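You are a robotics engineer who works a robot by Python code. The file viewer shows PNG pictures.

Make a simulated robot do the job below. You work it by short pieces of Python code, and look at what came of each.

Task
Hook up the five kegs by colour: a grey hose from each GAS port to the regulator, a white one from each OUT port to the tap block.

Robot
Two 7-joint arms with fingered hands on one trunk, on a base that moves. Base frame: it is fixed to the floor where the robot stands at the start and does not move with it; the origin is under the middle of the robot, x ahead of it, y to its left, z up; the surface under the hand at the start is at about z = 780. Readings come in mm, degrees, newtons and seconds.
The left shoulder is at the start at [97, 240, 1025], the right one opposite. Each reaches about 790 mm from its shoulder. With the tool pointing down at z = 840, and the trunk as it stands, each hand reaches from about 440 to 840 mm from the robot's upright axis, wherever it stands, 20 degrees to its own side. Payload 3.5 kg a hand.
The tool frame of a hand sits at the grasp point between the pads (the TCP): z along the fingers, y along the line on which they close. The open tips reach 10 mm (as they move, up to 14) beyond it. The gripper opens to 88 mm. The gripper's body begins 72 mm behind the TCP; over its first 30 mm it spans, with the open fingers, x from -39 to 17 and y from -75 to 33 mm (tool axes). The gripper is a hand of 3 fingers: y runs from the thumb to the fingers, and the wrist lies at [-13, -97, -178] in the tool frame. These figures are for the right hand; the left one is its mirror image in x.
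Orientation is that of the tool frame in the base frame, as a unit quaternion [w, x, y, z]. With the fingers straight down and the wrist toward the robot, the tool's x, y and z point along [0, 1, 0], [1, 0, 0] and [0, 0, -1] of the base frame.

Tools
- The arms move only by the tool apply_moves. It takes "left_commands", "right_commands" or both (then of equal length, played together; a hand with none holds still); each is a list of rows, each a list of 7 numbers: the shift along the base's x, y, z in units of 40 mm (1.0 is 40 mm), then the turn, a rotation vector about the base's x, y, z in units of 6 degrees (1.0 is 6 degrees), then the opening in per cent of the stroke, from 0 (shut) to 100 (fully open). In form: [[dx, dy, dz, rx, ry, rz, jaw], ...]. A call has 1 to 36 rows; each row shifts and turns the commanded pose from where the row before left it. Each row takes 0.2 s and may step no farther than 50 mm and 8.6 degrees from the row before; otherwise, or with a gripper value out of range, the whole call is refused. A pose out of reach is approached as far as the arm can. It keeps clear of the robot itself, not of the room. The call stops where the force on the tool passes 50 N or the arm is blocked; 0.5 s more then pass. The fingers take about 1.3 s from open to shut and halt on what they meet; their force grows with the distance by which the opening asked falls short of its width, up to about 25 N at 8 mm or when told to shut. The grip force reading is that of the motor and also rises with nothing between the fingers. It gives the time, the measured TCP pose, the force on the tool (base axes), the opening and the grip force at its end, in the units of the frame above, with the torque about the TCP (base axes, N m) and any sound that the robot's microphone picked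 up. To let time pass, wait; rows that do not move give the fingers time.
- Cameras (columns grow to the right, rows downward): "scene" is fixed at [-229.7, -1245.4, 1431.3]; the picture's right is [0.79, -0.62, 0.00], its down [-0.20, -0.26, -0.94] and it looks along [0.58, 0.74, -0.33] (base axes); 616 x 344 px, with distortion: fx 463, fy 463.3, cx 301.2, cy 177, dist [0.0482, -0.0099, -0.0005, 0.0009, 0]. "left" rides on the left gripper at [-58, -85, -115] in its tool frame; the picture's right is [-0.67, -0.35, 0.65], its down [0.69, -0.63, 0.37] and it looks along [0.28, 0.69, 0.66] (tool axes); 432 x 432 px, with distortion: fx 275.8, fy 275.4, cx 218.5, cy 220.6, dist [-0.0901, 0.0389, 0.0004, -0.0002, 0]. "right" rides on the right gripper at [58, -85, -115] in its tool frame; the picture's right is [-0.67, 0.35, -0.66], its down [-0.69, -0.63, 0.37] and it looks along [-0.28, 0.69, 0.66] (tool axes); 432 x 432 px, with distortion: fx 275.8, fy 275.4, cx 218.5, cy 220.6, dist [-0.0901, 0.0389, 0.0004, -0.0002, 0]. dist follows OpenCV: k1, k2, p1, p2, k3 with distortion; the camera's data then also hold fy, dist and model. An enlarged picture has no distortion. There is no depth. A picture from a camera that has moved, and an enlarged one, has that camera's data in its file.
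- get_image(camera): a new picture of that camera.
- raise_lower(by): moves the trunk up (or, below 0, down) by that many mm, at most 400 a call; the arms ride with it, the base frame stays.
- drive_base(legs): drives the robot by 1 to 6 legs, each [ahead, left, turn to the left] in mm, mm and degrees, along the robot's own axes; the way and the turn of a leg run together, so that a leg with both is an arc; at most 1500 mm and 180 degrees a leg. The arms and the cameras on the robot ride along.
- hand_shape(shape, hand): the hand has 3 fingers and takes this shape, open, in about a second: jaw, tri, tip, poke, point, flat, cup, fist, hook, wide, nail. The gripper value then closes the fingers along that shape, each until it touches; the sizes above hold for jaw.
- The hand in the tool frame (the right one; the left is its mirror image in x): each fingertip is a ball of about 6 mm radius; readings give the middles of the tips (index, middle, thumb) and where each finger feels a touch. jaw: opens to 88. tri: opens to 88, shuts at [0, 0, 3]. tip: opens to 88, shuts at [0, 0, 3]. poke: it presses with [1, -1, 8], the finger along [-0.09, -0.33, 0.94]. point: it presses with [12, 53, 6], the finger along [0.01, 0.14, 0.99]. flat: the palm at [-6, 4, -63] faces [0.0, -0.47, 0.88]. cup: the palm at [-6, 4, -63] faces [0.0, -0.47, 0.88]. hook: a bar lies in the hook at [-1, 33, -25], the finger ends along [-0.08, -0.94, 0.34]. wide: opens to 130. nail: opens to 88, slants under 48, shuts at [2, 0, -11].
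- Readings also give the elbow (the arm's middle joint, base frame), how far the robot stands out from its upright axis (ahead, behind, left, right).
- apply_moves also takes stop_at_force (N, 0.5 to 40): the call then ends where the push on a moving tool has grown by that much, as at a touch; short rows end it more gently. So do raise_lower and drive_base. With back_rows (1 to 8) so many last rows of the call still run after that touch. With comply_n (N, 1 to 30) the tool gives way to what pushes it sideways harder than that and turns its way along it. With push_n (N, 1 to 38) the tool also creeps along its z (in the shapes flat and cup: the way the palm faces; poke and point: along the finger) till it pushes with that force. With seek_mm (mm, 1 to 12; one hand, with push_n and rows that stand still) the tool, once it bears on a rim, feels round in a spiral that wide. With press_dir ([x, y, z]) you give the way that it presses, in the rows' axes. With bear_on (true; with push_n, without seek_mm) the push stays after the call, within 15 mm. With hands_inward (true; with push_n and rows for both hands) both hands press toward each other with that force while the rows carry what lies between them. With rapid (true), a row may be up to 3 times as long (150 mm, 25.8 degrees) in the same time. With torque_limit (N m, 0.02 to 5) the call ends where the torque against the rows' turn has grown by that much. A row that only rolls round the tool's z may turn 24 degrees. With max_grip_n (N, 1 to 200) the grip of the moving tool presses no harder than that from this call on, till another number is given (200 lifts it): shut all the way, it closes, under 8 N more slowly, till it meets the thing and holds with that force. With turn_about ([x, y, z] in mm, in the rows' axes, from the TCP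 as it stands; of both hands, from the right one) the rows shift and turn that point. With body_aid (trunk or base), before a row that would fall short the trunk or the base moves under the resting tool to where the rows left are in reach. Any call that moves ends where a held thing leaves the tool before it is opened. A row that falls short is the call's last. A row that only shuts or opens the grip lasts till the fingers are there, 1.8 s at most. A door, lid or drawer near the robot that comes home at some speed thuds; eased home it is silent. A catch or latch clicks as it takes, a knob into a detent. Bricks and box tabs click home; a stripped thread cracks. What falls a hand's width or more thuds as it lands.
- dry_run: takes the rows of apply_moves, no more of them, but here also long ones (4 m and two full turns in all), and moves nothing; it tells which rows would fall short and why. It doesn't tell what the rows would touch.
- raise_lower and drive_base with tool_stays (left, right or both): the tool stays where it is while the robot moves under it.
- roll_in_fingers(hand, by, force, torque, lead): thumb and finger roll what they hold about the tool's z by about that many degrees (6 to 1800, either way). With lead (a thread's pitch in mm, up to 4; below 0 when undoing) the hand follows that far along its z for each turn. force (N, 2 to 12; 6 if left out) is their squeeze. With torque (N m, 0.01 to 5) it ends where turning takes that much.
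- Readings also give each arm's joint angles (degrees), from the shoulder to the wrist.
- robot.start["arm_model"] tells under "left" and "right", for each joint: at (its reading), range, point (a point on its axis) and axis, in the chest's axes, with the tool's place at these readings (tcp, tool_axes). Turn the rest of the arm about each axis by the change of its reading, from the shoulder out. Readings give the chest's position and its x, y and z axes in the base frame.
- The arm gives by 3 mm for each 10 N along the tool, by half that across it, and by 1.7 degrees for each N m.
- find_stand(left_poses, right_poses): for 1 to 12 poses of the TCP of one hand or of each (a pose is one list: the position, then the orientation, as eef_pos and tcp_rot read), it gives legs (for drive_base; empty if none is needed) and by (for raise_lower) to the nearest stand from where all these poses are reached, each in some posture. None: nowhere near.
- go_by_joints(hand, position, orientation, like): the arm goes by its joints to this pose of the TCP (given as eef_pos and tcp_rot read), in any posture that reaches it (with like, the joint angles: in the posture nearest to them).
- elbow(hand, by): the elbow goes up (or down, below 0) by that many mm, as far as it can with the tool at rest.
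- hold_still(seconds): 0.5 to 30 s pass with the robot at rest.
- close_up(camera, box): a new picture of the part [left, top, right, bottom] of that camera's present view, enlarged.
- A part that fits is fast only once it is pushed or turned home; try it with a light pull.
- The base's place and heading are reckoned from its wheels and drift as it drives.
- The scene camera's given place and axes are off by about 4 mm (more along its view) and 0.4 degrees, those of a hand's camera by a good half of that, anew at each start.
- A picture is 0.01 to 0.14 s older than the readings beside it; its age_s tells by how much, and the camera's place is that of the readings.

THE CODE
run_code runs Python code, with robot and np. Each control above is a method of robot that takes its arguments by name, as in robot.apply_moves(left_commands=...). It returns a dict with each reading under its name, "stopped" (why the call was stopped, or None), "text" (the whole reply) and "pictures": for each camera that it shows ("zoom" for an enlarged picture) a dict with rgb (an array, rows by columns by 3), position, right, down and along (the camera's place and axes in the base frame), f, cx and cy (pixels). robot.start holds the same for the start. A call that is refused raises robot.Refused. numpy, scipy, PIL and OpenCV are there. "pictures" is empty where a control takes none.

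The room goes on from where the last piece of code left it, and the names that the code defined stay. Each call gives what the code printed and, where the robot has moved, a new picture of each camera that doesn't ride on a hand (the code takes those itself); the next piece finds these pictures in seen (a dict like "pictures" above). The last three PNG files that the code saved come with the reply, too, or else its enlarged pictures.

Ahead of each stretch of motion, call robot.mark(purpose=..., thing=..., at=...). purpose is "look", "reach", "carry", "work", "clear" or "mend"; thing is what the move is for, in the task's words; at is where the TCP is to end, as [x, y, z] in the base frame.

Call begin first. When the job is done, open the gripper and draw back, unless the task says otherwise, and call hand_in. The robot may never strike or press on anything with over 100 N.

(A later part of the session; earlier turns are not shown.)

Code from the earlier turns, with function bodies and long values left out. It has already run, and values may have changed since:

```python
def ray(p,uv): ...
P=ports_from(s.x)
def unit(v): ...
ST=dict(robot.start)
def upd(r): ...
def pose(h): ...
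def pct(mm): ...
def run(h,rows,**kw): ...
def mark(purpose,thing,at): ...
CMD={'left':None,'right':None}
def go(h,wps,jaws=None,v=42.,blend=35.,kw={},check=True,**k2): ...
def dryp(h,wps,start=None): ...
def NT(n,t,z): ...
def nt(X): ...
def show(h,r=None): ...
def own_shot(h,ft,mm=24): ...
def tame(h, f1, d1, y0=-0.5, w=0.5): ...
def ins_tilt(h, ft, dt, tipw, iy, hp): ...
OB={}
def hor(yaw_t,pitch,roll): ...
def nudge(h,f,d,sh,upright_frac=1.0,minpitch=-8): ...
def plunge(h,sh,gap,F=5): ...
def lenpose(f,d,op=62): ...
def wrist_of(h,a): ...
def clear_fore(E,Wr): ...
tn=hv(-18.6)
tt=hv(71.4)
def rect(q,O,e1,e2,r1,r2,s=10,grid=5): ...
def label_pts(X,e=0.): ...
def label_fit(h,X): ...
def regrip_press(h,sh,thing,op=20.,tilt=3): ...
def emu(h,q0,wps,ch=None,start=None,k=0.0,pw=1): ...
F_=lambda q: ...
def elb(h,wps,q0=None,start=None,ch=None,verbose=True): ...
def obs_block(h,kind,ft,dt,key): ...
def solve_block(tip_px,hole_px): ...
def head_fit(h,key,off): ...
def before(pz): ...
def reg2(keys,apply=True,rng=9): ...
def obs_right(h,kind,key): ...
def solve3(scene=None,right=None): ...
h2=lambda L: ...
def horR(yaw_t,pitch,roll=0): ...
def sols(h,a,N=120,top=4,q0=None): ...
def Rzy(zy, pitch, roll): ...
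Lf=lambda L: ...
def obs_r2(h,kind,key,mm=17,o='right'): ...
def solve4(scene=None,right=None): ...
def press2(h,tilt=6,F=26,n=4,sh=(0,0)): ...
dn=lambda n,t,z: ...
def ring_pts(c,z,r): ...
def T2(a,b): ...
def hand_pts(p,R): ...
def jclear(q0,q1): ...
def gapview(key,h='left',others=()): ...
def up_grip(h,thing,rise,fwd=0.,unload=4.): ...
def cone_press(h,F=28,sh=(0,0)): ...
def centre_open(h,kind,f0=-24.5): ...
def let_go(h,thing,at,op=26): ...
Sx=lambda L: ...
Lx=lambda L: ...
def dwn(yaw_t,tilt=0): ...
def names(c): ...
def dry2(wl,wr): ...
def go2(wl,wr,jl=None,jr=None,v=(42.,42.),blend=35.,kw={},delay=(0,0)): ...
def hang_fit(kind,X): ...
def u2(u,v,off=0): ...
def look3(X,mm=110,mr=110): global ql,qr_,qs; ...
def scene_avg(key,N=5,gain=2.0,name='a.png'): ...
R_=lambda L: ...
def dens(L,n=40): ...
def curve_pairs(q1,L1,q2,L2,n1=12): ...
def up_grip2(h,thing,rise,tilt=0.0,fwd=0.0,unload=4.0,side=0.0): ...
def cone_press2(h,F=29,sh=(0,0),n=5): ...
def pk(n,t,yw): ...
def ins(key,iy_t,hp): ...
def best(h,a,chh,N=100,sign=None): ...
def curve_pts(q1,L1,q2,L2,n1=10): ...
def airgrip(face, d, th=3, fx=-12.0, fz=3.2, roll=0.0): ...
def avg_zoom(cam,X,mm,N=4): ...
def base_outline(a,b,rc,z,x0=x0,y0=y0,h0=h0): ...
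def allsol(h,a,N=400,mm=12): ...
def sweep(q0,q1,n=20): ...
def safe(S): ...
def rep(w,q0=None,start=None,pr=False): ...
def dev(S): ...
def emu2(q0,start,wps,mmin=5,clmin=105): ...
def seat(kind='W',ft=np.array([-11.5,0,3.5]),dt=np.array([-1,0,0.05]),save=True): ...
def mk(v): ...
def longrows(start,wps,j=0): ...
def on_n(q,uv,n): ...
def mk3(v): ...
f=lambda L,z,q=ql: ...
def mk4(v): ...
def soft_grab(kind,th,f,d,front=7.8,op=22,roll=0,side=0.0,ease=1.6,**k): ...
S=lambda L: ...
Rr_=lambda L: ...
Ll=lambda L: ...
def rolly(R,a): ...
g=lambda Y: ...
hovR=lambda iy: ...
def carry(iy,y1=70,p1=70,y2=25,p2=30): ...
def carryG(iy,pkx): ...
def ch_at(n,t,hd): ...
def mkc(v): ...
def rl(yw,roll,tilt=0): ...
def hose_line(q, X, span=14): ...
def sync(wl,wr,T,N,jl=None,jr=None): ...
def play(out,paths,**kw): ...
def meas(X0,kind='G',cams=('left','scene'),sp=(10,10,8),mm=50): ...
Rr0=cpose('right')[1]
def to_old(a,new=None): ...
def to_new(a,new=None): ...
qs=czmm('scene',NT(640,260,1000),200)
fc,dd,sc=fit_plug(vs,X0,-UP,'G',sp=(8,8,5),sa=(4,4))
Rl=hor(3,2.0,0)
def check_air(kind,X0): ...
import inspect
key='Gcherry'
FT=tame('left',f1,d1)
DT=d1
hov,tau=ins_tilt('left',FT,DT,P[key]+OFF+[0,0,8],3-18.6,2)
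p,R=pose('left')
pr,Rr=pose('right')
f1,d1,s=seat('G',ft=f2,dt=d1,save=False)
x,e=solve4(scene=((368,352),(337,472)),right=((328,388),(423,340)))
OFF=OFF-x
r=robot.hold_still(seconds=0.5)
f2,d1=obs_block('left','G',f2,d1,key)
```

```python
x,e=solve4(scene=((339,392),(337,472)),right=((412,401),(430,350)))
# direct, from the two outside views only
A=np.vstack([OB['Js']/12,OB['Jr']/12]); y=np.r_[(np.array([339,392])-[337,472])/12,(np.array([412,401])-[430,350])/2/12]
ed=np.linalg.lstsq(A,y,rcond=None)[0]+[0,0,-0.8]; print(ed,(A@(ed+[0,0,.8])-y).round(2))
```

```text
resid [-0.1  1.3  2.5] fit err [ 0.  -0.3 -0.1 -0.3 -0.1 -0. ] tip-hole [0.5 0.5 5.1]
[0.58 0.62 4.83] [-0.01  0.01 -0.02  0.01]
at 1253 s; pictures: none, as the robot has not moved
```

```python
mark('work','grey cherry plug into cherry GAS port',pose('left')[0]-[0,0,20])
d=plunge('left',[-0.5,-0.5],5.0,F=4)
gapview(key,others=('right',))
f1,d1,s=seat('G',ft=f2,dt=d1,save=False)
```

```text
t 1254.2 stopped in row 6 (left hand): the force on the tool changed by as much as was asked; the commanded pose now lies on the row's line, as far along as the tool got l p [745.6, -102.6, 998.2] F [0.1, 0.8, 1.0] w 8.8 gf 6.3 q [71, 22, -59, 65, -26, -30, 15] ez 1034
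   | left_touch: [[-6.1, 6.9, 2.8], [10.2, 7.1, 3.0], [0.1, -8.0, 3.2]]
   | stops so far: 1
depth 3.7
inhand [-12.43   0.4    6.46] yaw 1.1 pitch 0.2 z0 6.4 y0 0.2 sc 0.187 [0.57]
   seat 6.2 pitch 0.2
at 1254 s; pictures: scene, a.png
```

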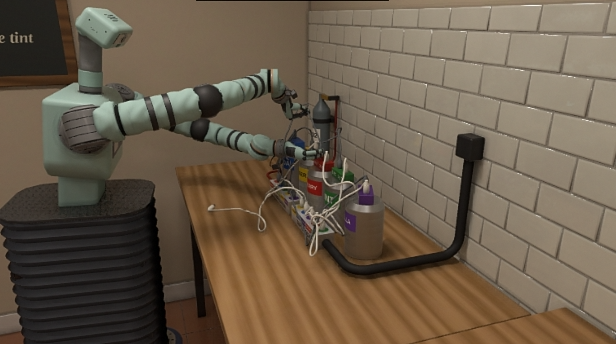

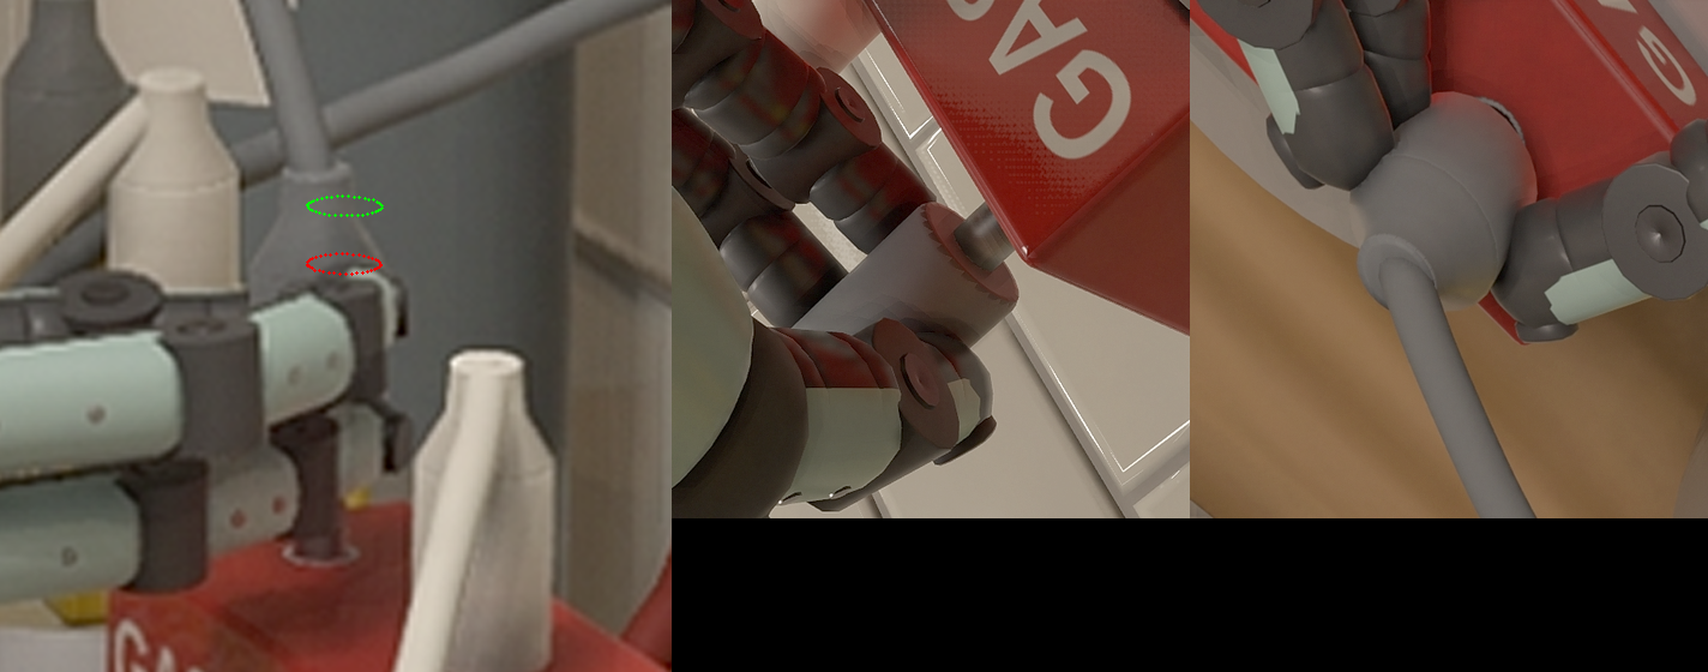

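```python
from scipy.spatial.transform import Rotation as Rot
s0_=robot.start
print([k for k in s0_.keys()])
pc=s0_['pictures']['left']
p0=np.array(s0_['left_eef_pos']); w=s0_['left_tcp_rot']; R0=Rot.from_quat([w[1],w[2],w[3],w[0]]).as_matrix()
print((np.array(pc['position'])-p0)@R0)
q=own_shot('left',f2); p,R=q['tool']; print((q['raw'][0]-p)@R, q['raw'][1]@R)
print(np.array([pc['right'],pc['down'],pc['along']])@R0)
```

```text
['stopped', 'text', 't', 'left_eef_pos', 'left_tcp_rot', 'left_force', 'left_ft_torque', 'left_grip_width', 'left_grip_force', 'left_shape', 'left_fingertips', 'left_joint angles', 'left_elbow', 'right_eef_pos', 'right_tcp_rot', 'right_force', 'right_ft_torque', 'right_grip_width', 'right_grip_force', 'right_shape', 'right_fingertips', 'right_joint angles', 'right_elbow', 'trunk travel left (down, up)', 'robot x, y, heading', 'stands out', 'chest position', 'chest axes', 'pictures', 'arm_model']
[ -58.06  -85.56 -115.7 ]
[ -59.06  -86.44 -113.22] [[-0.67 -0.34  0.66]
 [ 0.68 -0.63  0.37]
 [ 0.29  0.7   0.66]]
[[-0.67 -0.35  0.66]
 [ 0.69 -0.63  0.36]
 [ 0.29  0.69  0.66]]
at 1254 s; pictures: 3909_zoom.png
```

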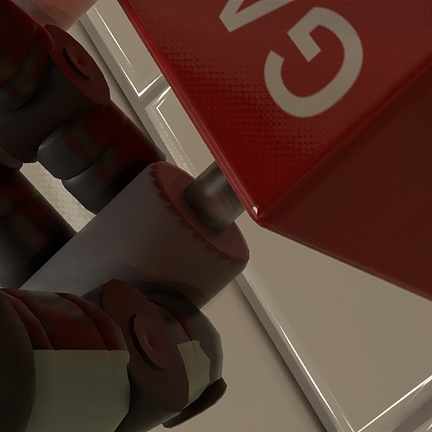

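```python
p,R=pose('left'); b=-unit(np.r_[R[:2,2],0])*0.3
sn=press2('left',tilt=1,F=14,n=3,sh=b[:2]); print(sn)
gapview(key,others=('right',))
```

```text
t 1255.7  l p [745.8, -103.0, 990.1] F [1.1, 0.2, 11.3] w 7.0 gf 25.6 q [71, 22, -59, 64, -27, -29, 16] ez 1028
   | left_touch: [[-4.3, 7.5, 3.2], [8.6, 6.9, 2.6], [1.4, -8.4, 3.3]]
   | stops so far: 1
False
at 1256 s; pictures: scene, a.png
```

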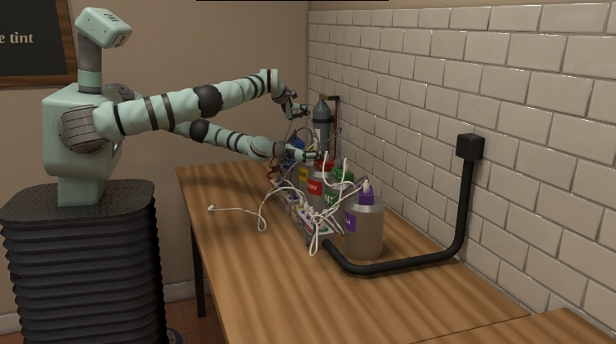

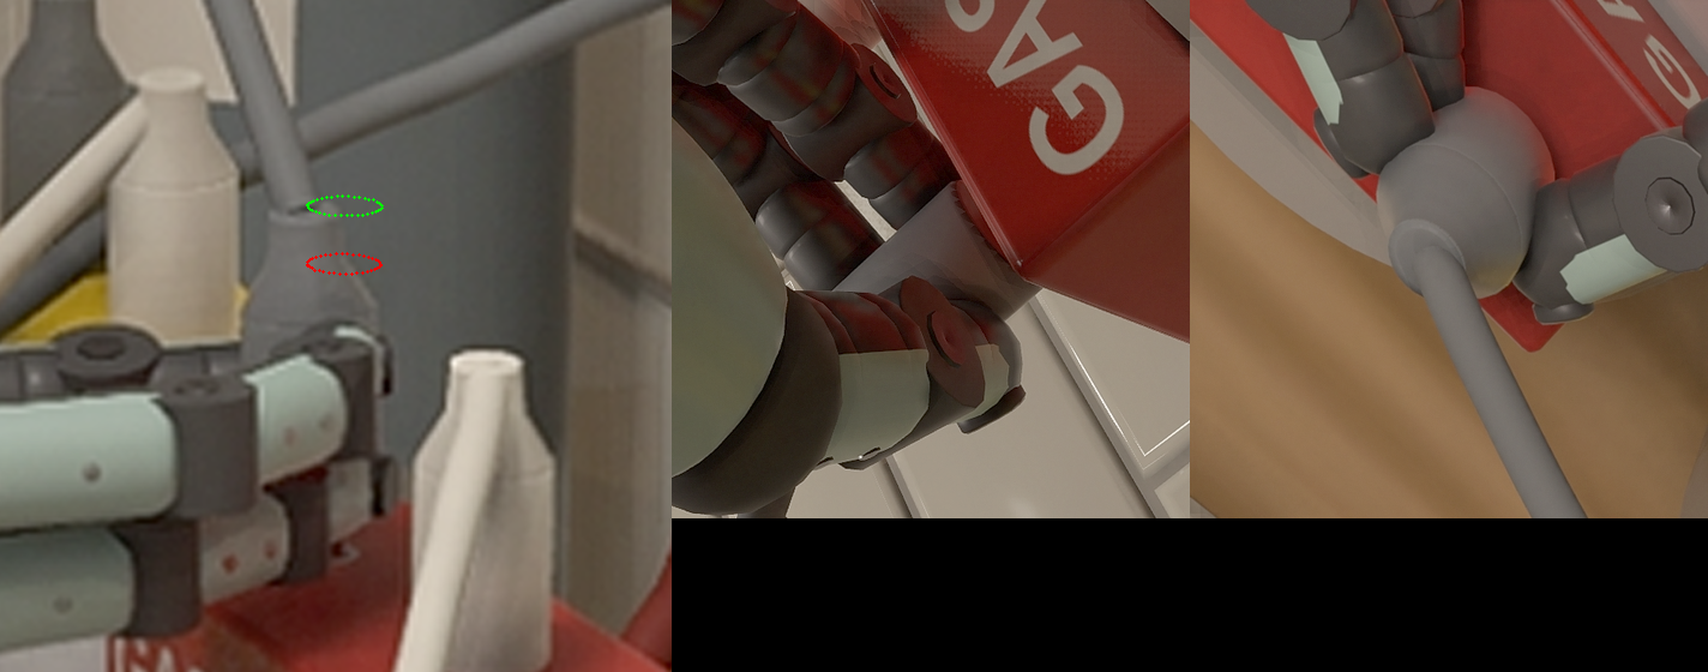

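```python
up_grip2('left','grey cherry plug into cherry GAS port',20,tilt=0,fwd=1.2)
gapview(key,others=('right',)); print(pose('left')[0]-P[key])
```

```text
t 1257.2  l p [747.3, -103.9, 1009.2] F [0.3, 0.4, -0.6] w 21.7 gf 0.1 q [73, 23, -60, 66, -21, -31, 13] ez 1041
   | stops so far: 1
rose [ 1.5 -0.9 19.1] pitch -0.2
[-3.2   2.74 34.62]
at 1257 s; pictures: scene, a.png
```

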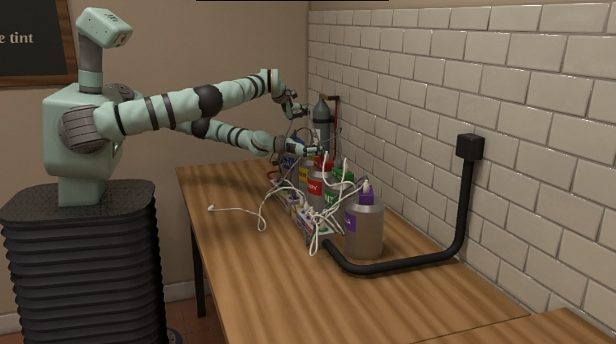

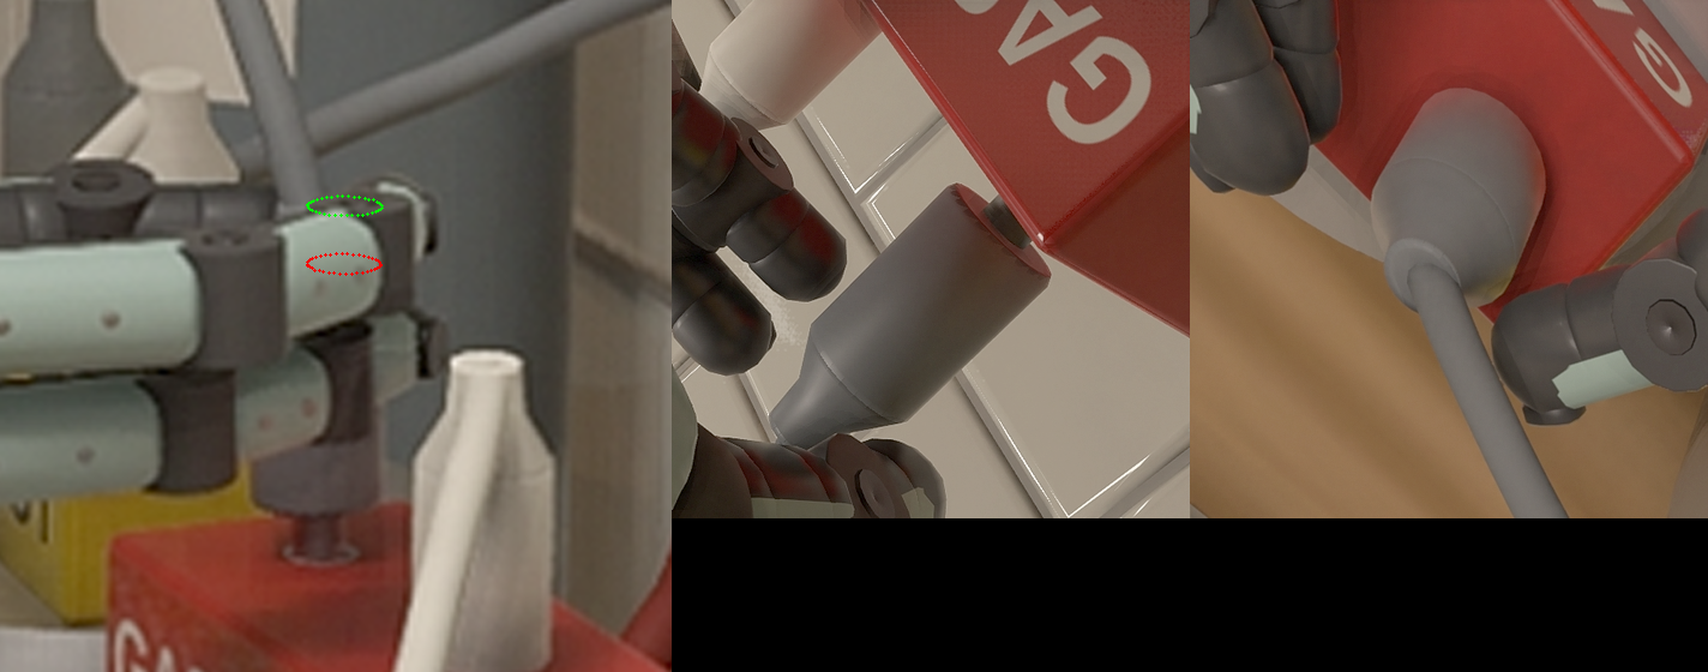

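```python
p,R=pose('left')
sh=np.array([0,0,4.0])-0.5*unit(np.r_[R[:2,2],0])-0.4*R[:,1]
run('left',[[*(sh/80).tolist(),0,0,0,pct(18)]]*2+[[0,0,0,0,0,0,pct(18)]]); CMD['left']=None
p,R=pose('left'); print(p-P[key])
fc4,dd=check_air('G',P[key]+OFF+[-2,1,7]); print(fc4-P[key])
```

```text
t 1258.3  l p [746.3, -102.0, 1013.2] F [0.0, 0.9, -0.4] w 16.7 gf 0.1 q [73, 24, -60, 67, -19, -31, 12] ez 1044
   | stops so far: 1
[-4.2   4.64 38.62]
in tool [-32.9   0.9   4.3] [-1.    0.04 -0.02] 0.42 [[-5.3, 13.7, 3.2], [9.4, 14.8, 3.8], [-0.4, -14.6, 2.9]]
inhand [-32.79   1.48   5.44] yaw 2.5 pitch 0.4 z0 5.2 y0 0.0 sc 0.214 [0.7]
   seat 5.2 pitch 0.4
[-0.35  2.2   5.71]
at 1258 s; pictures: scene, a.png
```

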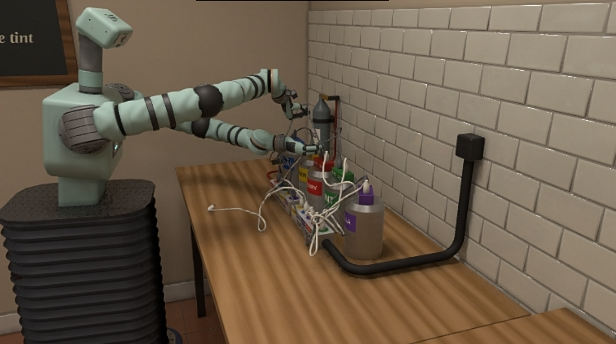

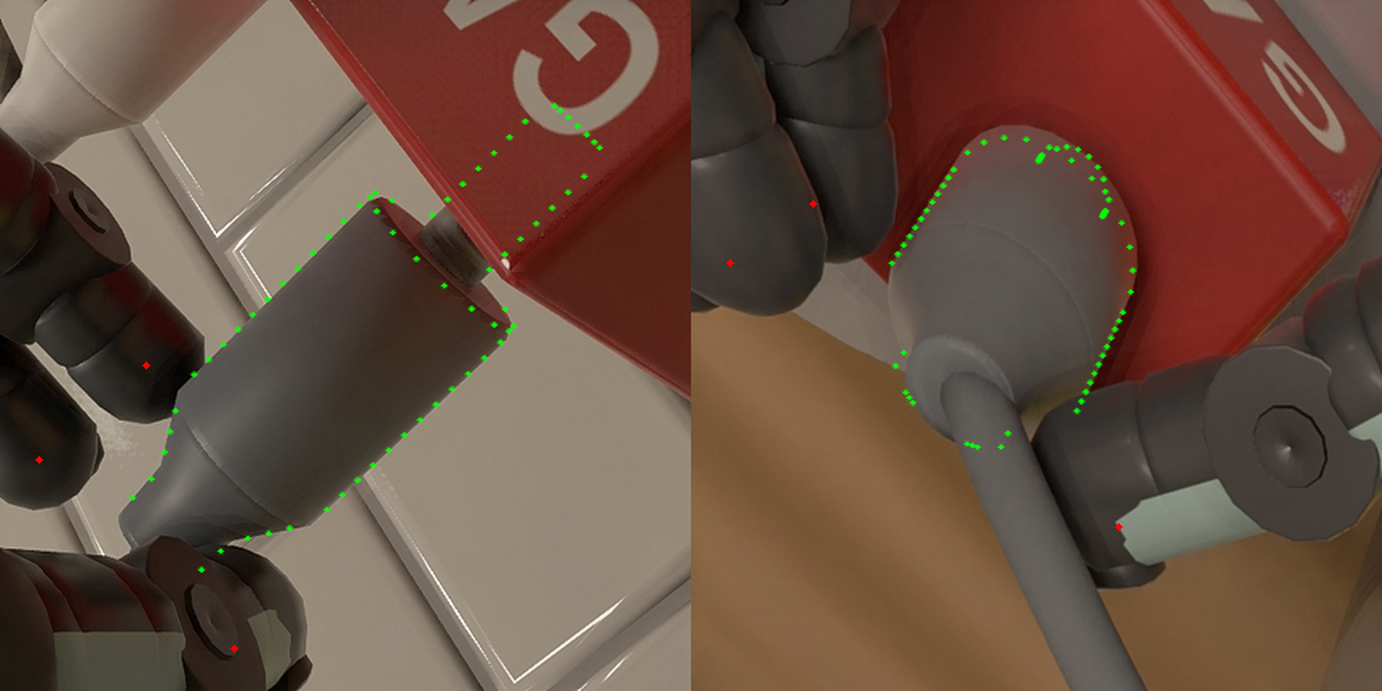

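```python
sn=cone_press2('left',F=29); print('snap',sn)
gapview(key,others=('right',))
```

```text
t 1259.4  l p [746.3, -102.2, 1013.0] F [0.5, -0.8, 0.0] w 7.7 gf 9.8 q [73, 24, -60, 67, -19, -31, 12] ez 1043
   | stops so far: 1
t 1260.2  l p [747.0, -101.8, 1013.6] F [-0.6, -0.4, 0.3] w 1.4 gf 24.8 q [73, 24, -60, 67, -19, -32, 12] ez 1043
   | left_touch: [[-5.5, 5.1, 1.5], -, [-1.3, -4.8, 1.1]]
   | stops so far: 1
t 1262.0  l p [745.6, -101.6, 1005.3] F [1.3, 2.8, 25.9] w 0.0 gf 25.0 q [72, 22, -59, 65, -24, -30, 14] ez 1035
   | left_touch: [[-3.4, 6.0, 3.2], -, [-0.2, -5.6, 2.3]]
   | heard: snap
   | stops so far: 1
snap True
at 1262 s; pictures: scene, a.png
```

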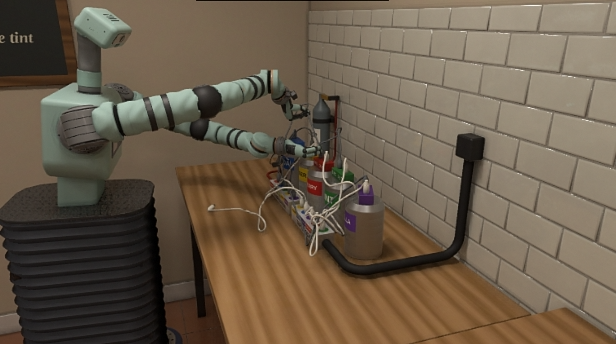

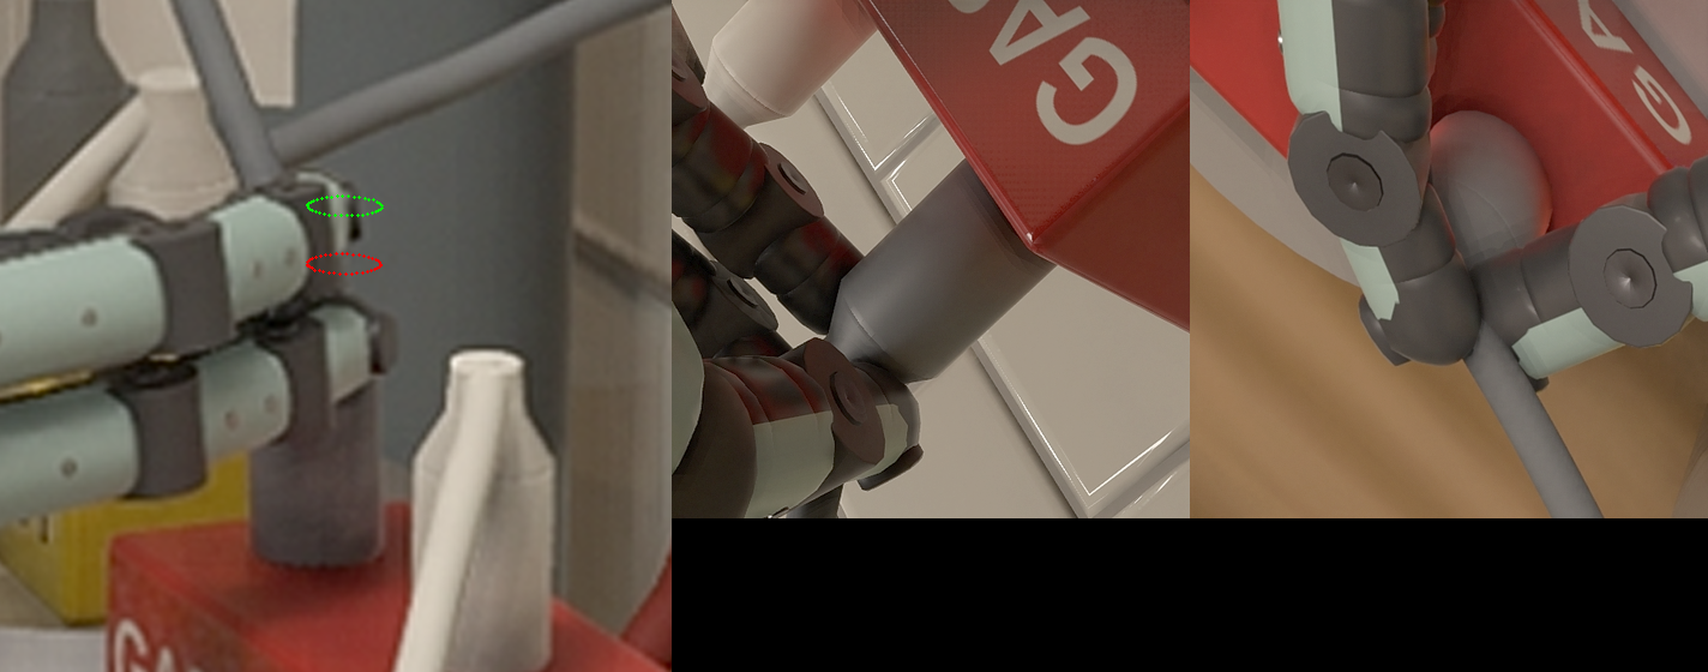

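```python
p,R=pose('left')
let_go('left','grey cherry plug',p-R[:,2]*110+[0,0,14],op=22)
look3(NT(660,260,960),260,200)
print(nt(pose('left')[0]),nt(pose('right')[0]))
```

```text
t 1263.7  l p [746.2, -103.5, 1008.5] F [0.5, -0.8, 0.3] w 24.1 gf 0.1 q [72, 24, -59, 67, -20, -31, 12] ez 1040
   | stops so far: 1
[ 740.24  139.91 1008.5 ] [ 734.41  240.3  1115.  ]
at 1264 s; pictures: scene, a.png, b.png
```

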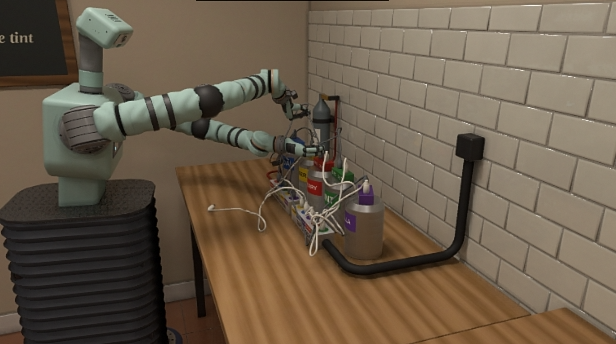

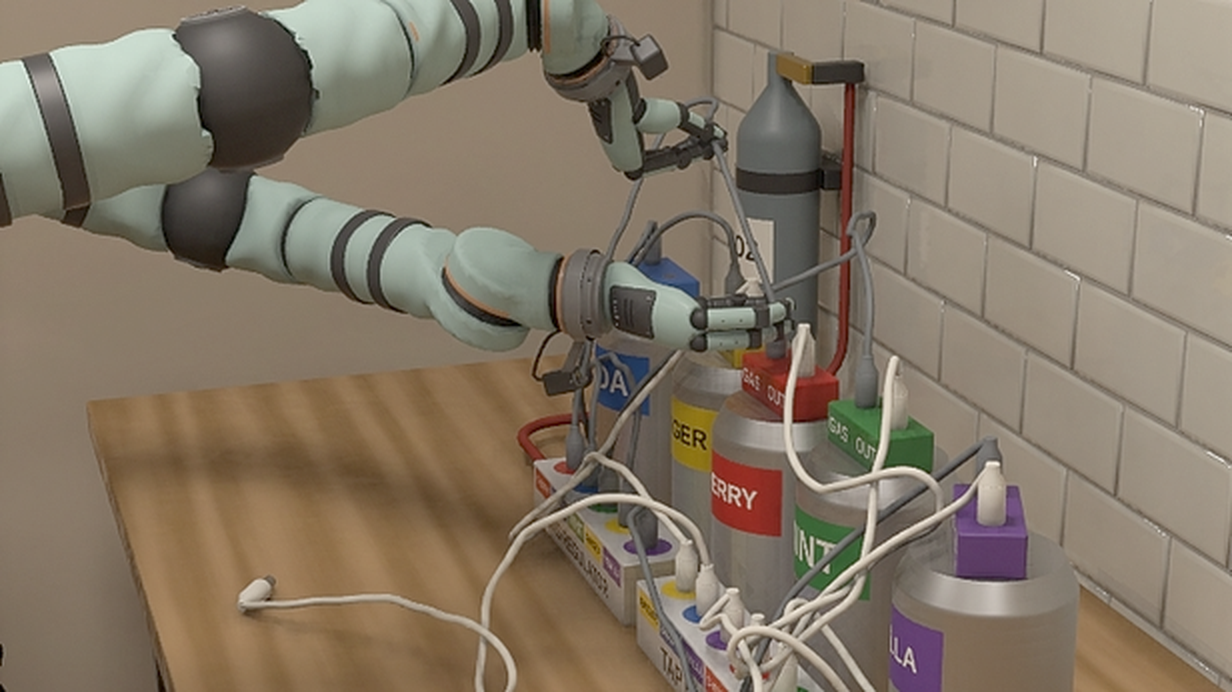

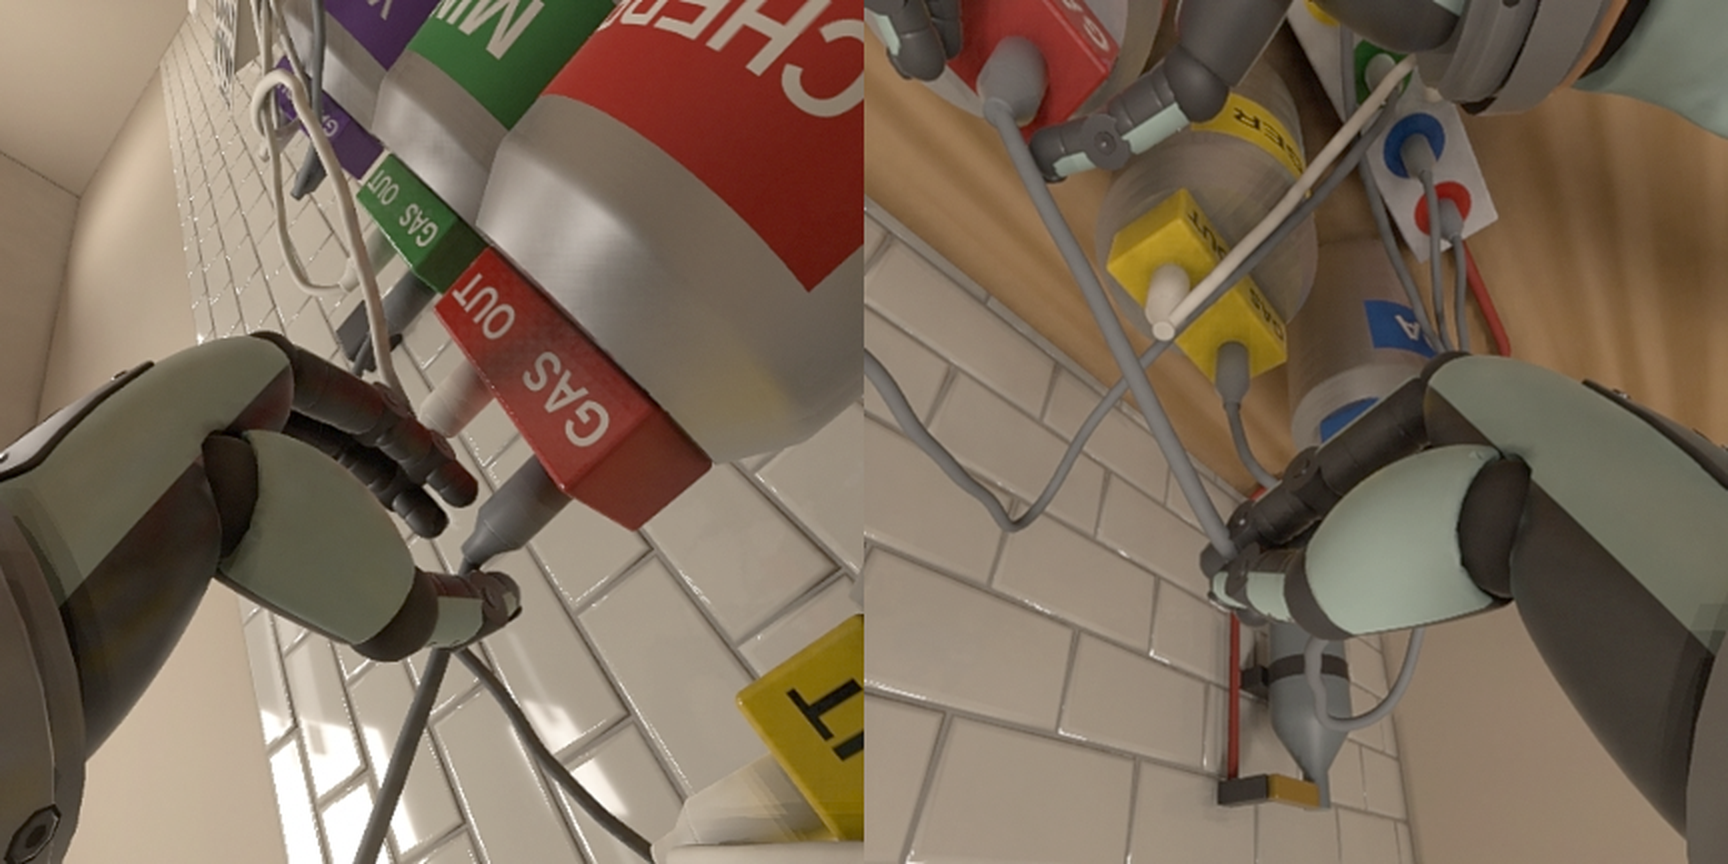

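```python
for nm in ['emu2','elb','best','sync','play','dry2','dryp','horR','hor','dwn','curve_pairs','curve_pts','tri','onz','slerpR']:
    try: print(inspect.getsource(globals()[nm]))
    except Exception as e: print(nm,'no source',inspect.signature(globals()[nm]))
print(nt(fc),Rl, Rr0)
print(ST['left_joint angles'],ST['right_joint angles'],ST['chest position'],nt(np.array(ST['chest position'])))
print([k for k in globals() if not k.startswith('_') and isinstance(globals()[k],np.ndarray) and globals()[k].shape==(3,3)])
```

```text
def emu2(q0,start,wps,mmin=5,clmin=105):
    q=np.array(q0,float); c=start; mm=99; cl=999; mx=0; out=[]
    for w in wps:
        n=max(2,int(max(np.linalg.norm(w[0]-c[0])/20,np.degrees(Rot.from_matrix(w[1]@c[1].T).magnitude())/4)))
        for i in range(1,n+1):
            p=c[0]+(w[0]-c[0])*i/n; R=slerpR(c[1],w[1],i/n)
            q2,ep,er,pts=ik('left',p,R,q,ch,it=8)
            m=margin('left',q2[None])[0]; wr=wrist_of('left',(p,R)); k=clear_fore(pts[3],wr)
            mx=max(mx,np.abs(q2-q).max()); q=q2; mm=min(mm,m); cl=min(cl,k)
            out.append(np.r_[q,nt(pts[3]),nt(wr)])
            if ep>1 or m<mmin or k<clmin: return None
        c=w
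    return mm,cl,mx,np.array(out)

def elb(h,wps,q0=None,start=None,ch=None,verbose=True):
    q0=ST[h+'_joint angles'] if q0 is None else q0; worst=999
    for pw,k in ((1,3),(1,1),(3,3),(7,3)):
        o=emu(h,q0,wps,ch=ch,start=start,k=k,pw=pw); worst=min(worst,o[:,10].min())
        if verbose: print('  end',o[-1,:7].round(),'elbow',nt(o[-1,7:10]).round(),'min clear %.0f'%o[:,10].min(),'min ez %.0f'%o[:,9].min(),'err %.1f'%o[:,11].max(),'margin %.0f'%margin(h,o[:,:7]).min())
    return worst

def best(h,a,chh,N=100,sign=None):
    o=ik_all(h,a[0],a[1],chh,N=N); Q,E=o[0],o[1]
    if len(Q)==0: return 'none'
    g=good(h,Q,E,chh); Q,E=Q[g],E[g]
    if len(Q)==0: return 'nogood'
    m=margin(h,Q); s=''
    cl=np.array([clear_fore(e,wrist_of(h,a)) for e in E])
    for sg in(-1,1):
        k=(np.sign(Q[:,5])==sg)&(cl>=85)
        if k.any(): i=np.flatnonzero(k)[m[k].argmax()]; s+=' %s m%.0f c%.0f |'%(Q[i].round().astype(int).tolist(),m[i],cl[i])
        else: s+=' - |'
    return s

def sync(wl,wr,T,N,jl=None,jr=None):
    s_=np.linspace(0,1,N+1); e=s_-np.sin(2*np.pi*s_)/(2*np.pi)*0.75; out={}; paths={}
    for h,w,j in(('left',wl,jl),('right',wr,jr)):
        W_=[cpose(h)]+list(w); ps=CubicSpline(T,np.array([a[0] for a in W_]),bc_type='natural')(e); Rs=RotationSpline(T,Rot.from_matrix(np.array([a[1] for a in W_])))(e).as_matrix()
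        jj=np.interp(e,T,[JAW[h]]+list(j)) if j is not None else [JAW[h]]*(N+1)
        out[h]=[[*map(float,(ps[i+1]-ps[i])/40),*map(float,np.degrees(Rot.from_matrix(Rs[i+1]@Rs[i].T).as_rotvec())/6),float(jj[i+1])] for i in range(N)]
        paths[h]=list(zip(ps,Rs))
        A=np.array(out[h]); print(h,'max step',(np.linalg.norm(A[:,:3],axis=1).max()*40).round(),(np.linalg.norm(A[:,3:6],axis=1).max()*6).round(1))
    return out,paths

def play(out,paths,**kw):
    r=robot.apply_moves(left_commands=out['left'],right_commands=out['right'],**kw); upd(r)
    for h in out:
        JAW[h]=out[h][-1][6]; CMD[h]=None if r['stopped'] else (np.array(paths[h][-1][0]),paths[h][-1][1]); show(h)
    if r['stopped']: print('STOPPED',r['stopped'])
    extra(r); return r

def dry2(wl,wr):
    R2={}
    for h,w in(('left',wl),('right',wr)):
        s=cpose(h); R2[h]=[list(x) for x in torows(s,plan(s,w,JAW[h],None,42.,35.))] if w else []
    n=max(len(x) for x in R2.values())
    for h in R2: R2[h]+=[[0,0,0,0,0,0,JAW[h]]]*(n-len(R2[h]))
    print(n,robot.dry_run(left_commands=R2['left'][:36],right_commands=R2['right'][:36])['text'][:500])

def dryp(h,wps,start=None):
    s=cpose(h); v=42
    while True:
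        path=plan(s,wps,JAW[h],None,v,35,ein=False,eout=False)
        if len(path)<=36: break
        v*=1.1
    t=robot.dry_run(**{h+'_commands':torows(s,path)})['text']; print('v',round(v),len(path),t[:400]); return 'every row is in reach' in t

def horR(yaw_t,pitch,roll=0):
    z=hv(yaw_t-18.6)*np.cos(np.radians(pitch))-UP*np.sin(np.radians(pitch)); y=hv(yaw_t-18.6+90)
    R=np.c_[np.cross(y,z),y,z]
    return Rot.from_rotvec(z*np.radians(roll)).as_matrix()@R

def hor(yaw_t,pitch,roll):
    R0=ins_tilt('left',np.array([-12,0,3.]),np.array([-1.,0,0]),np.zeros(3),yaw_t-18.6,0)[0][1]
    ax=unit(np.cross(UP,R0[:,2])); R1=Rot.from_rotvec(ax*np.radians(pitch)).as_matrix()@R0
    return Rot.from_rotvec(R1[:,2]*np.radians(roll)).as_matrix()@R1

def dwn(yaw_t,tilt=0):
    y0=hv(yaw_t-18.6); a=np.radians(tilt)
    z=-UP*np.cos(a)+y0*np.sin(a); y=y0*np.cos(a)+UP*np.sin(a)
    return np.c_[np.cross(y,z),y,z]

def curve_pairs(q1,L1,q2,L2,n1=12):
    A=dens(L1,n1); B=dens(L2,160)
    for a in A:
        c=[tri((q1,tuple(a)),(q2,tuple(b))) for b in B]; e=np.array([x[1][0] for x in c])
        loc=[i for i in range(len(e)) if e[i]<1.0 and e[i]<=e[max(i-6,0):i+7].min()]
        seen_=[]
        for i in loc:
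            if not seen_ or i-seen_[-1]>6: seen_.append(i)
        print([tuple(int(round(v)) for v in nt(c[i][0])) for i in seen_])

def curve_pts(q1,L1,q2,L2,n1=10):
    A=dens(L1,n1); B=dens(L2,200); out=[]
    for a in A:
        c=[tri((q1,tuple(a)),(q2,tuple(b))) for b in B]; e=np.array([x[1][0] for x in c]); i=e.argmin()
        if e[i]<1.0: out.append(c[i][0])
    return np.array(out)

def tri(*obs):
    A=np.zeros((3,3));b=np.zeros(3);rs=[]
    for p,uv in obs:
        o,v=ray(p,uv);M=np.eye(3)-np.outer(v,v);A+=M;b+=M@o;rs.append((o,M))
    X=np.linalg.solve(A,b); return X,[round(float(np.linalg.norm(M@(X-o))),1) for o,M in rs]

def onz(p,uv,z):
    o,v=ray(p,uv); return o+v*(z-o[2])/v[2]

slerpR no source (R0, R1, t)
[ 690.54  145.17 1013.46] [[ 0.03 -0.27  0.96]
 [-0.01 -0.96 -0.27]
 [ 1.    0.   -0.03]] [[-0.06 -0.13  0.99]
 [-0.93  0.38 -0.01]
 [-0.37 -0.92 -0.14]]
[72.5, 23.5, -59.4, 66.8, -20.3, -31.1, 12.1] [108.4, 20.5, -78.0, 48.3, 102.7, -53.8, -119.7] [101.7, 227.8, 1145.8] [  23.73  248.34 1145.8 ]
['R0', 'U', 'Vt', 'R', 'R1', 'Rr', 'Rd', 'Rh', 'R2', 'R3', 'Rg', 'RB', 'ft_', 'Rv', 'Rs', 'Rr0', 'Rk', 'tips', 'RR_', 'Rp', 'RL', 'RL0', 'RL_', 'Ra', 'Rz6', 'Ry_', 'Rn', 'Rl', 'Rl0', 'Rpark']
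at 1264 s; pictures: none, as the robot has not moved
```

```python
pl,Rl_=pose('left'); q0=ST['left_joint angles']
back=(pl-Rl_[:,2]*120+[0,0,12],Rl_)
for yw in (15,0,-15,-30):
  for (n_,t_,z_) in ((560,330,1000),(530,300,1000),(580,380,1020)):
    Rh_=hor(yw,2,0); f_=NT(n_,t_,z_)
    gp=f_-Rh_@np.array([-10.5,-0.5,2.8]); wait=gp-Rh_[:,2]*60
    hv_=ins_tilt('left',np.array([-11.,-0.5,3.]),np.array([-1.,0,0]),P['Osoda']+[0,0,11],yw-18.6,2)[0]
    pre=(hv_[0]-Rh_[:,2]*70+[0,0,25],hv_[1])
    o=emu2(q0,(pl,Rl_),[back,(wait,Rh_),(gp,Rh_),pre,hv_],mmin=0,clmin=0)
    if o is None: print(yw,n_,t_,'none'); continue
    A=o[3]; print(yw,(n_,t_,z_),'m%.0f c%.0f step%.0f'%o[:3],A[-1,:7].round(),'min ez',A[:,9].min().round(),'q4max',A[:,3].max().round(),'q6',A[:,5].min().round(),A[:,5].max().round())
```

```text
15 (560, 330, 1000) m4 c188 step7 [ 57.  53. -50.  91.  -9. -34.   8.] min ez 967.0 q4max 140.0 q6 -85.0 -34.0
15 (530, 300, 1000) m2 c158 step7 [ 56.  53. -49.  91.  -9. -34.   7.] min ez 938.0 q4max 142.0 q6 -93.0 -34.0
15 (580, 380, 1020) m2 c173 step21 [ 48.  45. -34.  91.   1. -31. -17.] min ez 943.0 q4max 142.0 q6 -76.0 -31.0
0 (560, 330, 1000) m3 c209 step18 [ 53.  56. -44.  86.  -1.  -6. -15.] min ez 981.0 q4max 141.0 q6 -62.0 -6.0
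0 530 300 none
0 (580, 380, 1020) m3 c227 step8 [ 55.  57. -48.  86. -23.  -7.   9.] min ez 1006.0 q4max 141.0 q6 -60.0 -7.0
-15 (560, 330, 1000) m8 c228 step8 [ 52.  53. -37.  75. -39.  25.   4.] min ez 1007.0 q4max 136.0 q6 -58.0 25.0
-15 (530, 300, 1000) m2 c226 step12 [ 56.  57. -45.  75. -21.  23.  -8.] min ez 1006.0 q4max 142.0 q6 -58.0 23.0
-15 (580, 380, 1020) m12 c228 step10 [ 52.  53. -35.  75. -43.  26.   6.] min ez 1007.0 q4max 132.0 q6 -58.0 26.0
-30 (560, 330, 1000) m18 c228 step9 [ 58.  50. -36.  57. -43.  57. -13.] min ez 1007.0 q4max 126.0 q6 -58.0 57.0
-30 (530, 300, 1000) m12 c228 step9 [ 58.  50. -37.  57. -43.  57. -13.] min ez 1007.0 q4max 132.0 q6 -58.0 57.0
-30 (580, 380, 1020) m20 c228 step9 [ 58.  50. -36.  57. -43.  57. -13.] min ez 1007.0 q4max 124.0 q6 -58.0 57.0
at 1264 s; pictures: none, as the robot has not moved
```

```python
def ont(q,uv,t):
    o,v=ray(q,uv); a,b=nt(o),nt(o+v)-nt(o); return a+b*(t-a[1])/b[1]
sx=qs['rgb'].shape[1]/1232
for uv in((715,100),(685,105),(640,180),(610,252),(590,400),(575,430),(655,225),(700,212),(735,250)):
    print(uv,[ont(qs,(uv[0]*sx,uv[1]*sx),t).round().tolist() for t in(280,320,360,420)])
Rw=hor(-5,2,0); wait=(NT(520,385,1035),Rw)
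o=emu2(q0,(pl,Rl_),[back,wait],mmin=0,clmin=0); print(o[:3],o[3][-1].round())
dryp('left',[back,wait])
```

```text
(715, 100) [[747.0, 280.0, 1135.0], [762.0, 320.0, 1128.0], [776.0, 360.0, 1120.0], [799.0, 420.0, 1109.0]]
(685, 105) [[723.0, 280.0, 1133.0], [737.0, 320.0, 1125.0], [751.0, 360.0, 1118.0], [772.0, 420.0, 1106.0]]
(640, 180) [[687.0, 280.0, 1079.0], [700.0, 320.0, 1070.0], [714.0, 360.0, 1060.0], [733.0, 420.0, 1047.0]]
(610, 252) [[663.0, 280.0, 1025.0], [676.0, 320.0, 1015.0], [688.0, 360.0, 1004.0], [707.0, 420.0, 988.0]]
(590, 400) [[646.0, 280.0, 909.0], [658.0, 320.0, 896.0], [670.0, 360.0, 882.0], [688.0, 420.0, 862.0]]
(575, 430) [[633.0, 280.0, 886.0], [645.0, 320.0, 872.0], [657.0, 360.0, 858.0], [675.0, 420.0, 837.0]]
(655, 225) [[699.0, 280.0, 1043.0], [713.0, 320.0, 1033.0], [726.0, 360.0, 1023.0], [746.0, 420.0, 1008.0]]
(700, 212) [[735.0, 280.0, 1050.0], [750.0, 320.0, 1041.0], [764.0, 360.0, 1031.0], [786.0, 420.0, 1016.0]]
(735, 250) [[764.0, 280.0, 1018.0], [779.0, 320.0, 1008.0], [794.0, 360.0, 997.0], [817.0, 420.0, 981.0]]
(np.float64(5.74058053386932), 227.50262979161994, np.float64(6.2186877709642765)) [  29.   83.  -38.  138.  -21.  -32.   23.  227.  751. 1101.  352.  497. 1054.]
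v 42 10 every row is in reach
left fingertips at the last pose, as now bent (base frame): [[612.0, 184.0, 1030.0], [612.0, 184.0, 1044.0], [625.0, 216.0, 1035.0]]
at 1264 s; pictures: scene
```

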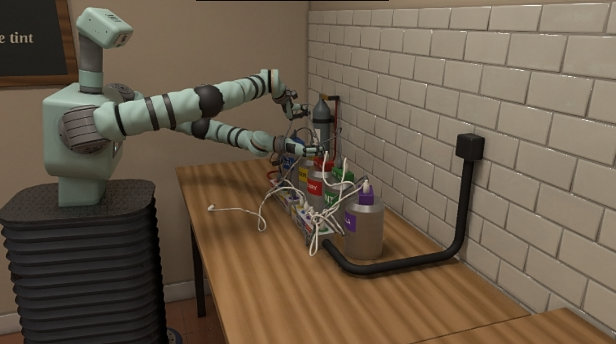

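```python
mark('clear','grey cherry plug',wait[0])
go('left',[back,wait],jaws=[pct(26),pct(26)],v=36,blend=40,kw=dict())
look3(NT(700,370,970),130,200)
```

```text
t 1267.4  l p [615.0, 199.8, 1034.8] F [-0.4, 0.3, -0.1] w 26.4 gf 0.0 q [30, 82, -38, 139, -20, -33, 22] ez 1103
   | stops so far: 1
   err [-0.6  0.8 -0.2] ang 0.41 rows 13
at 1267 s; pictures: scene, a.png, b.png
```

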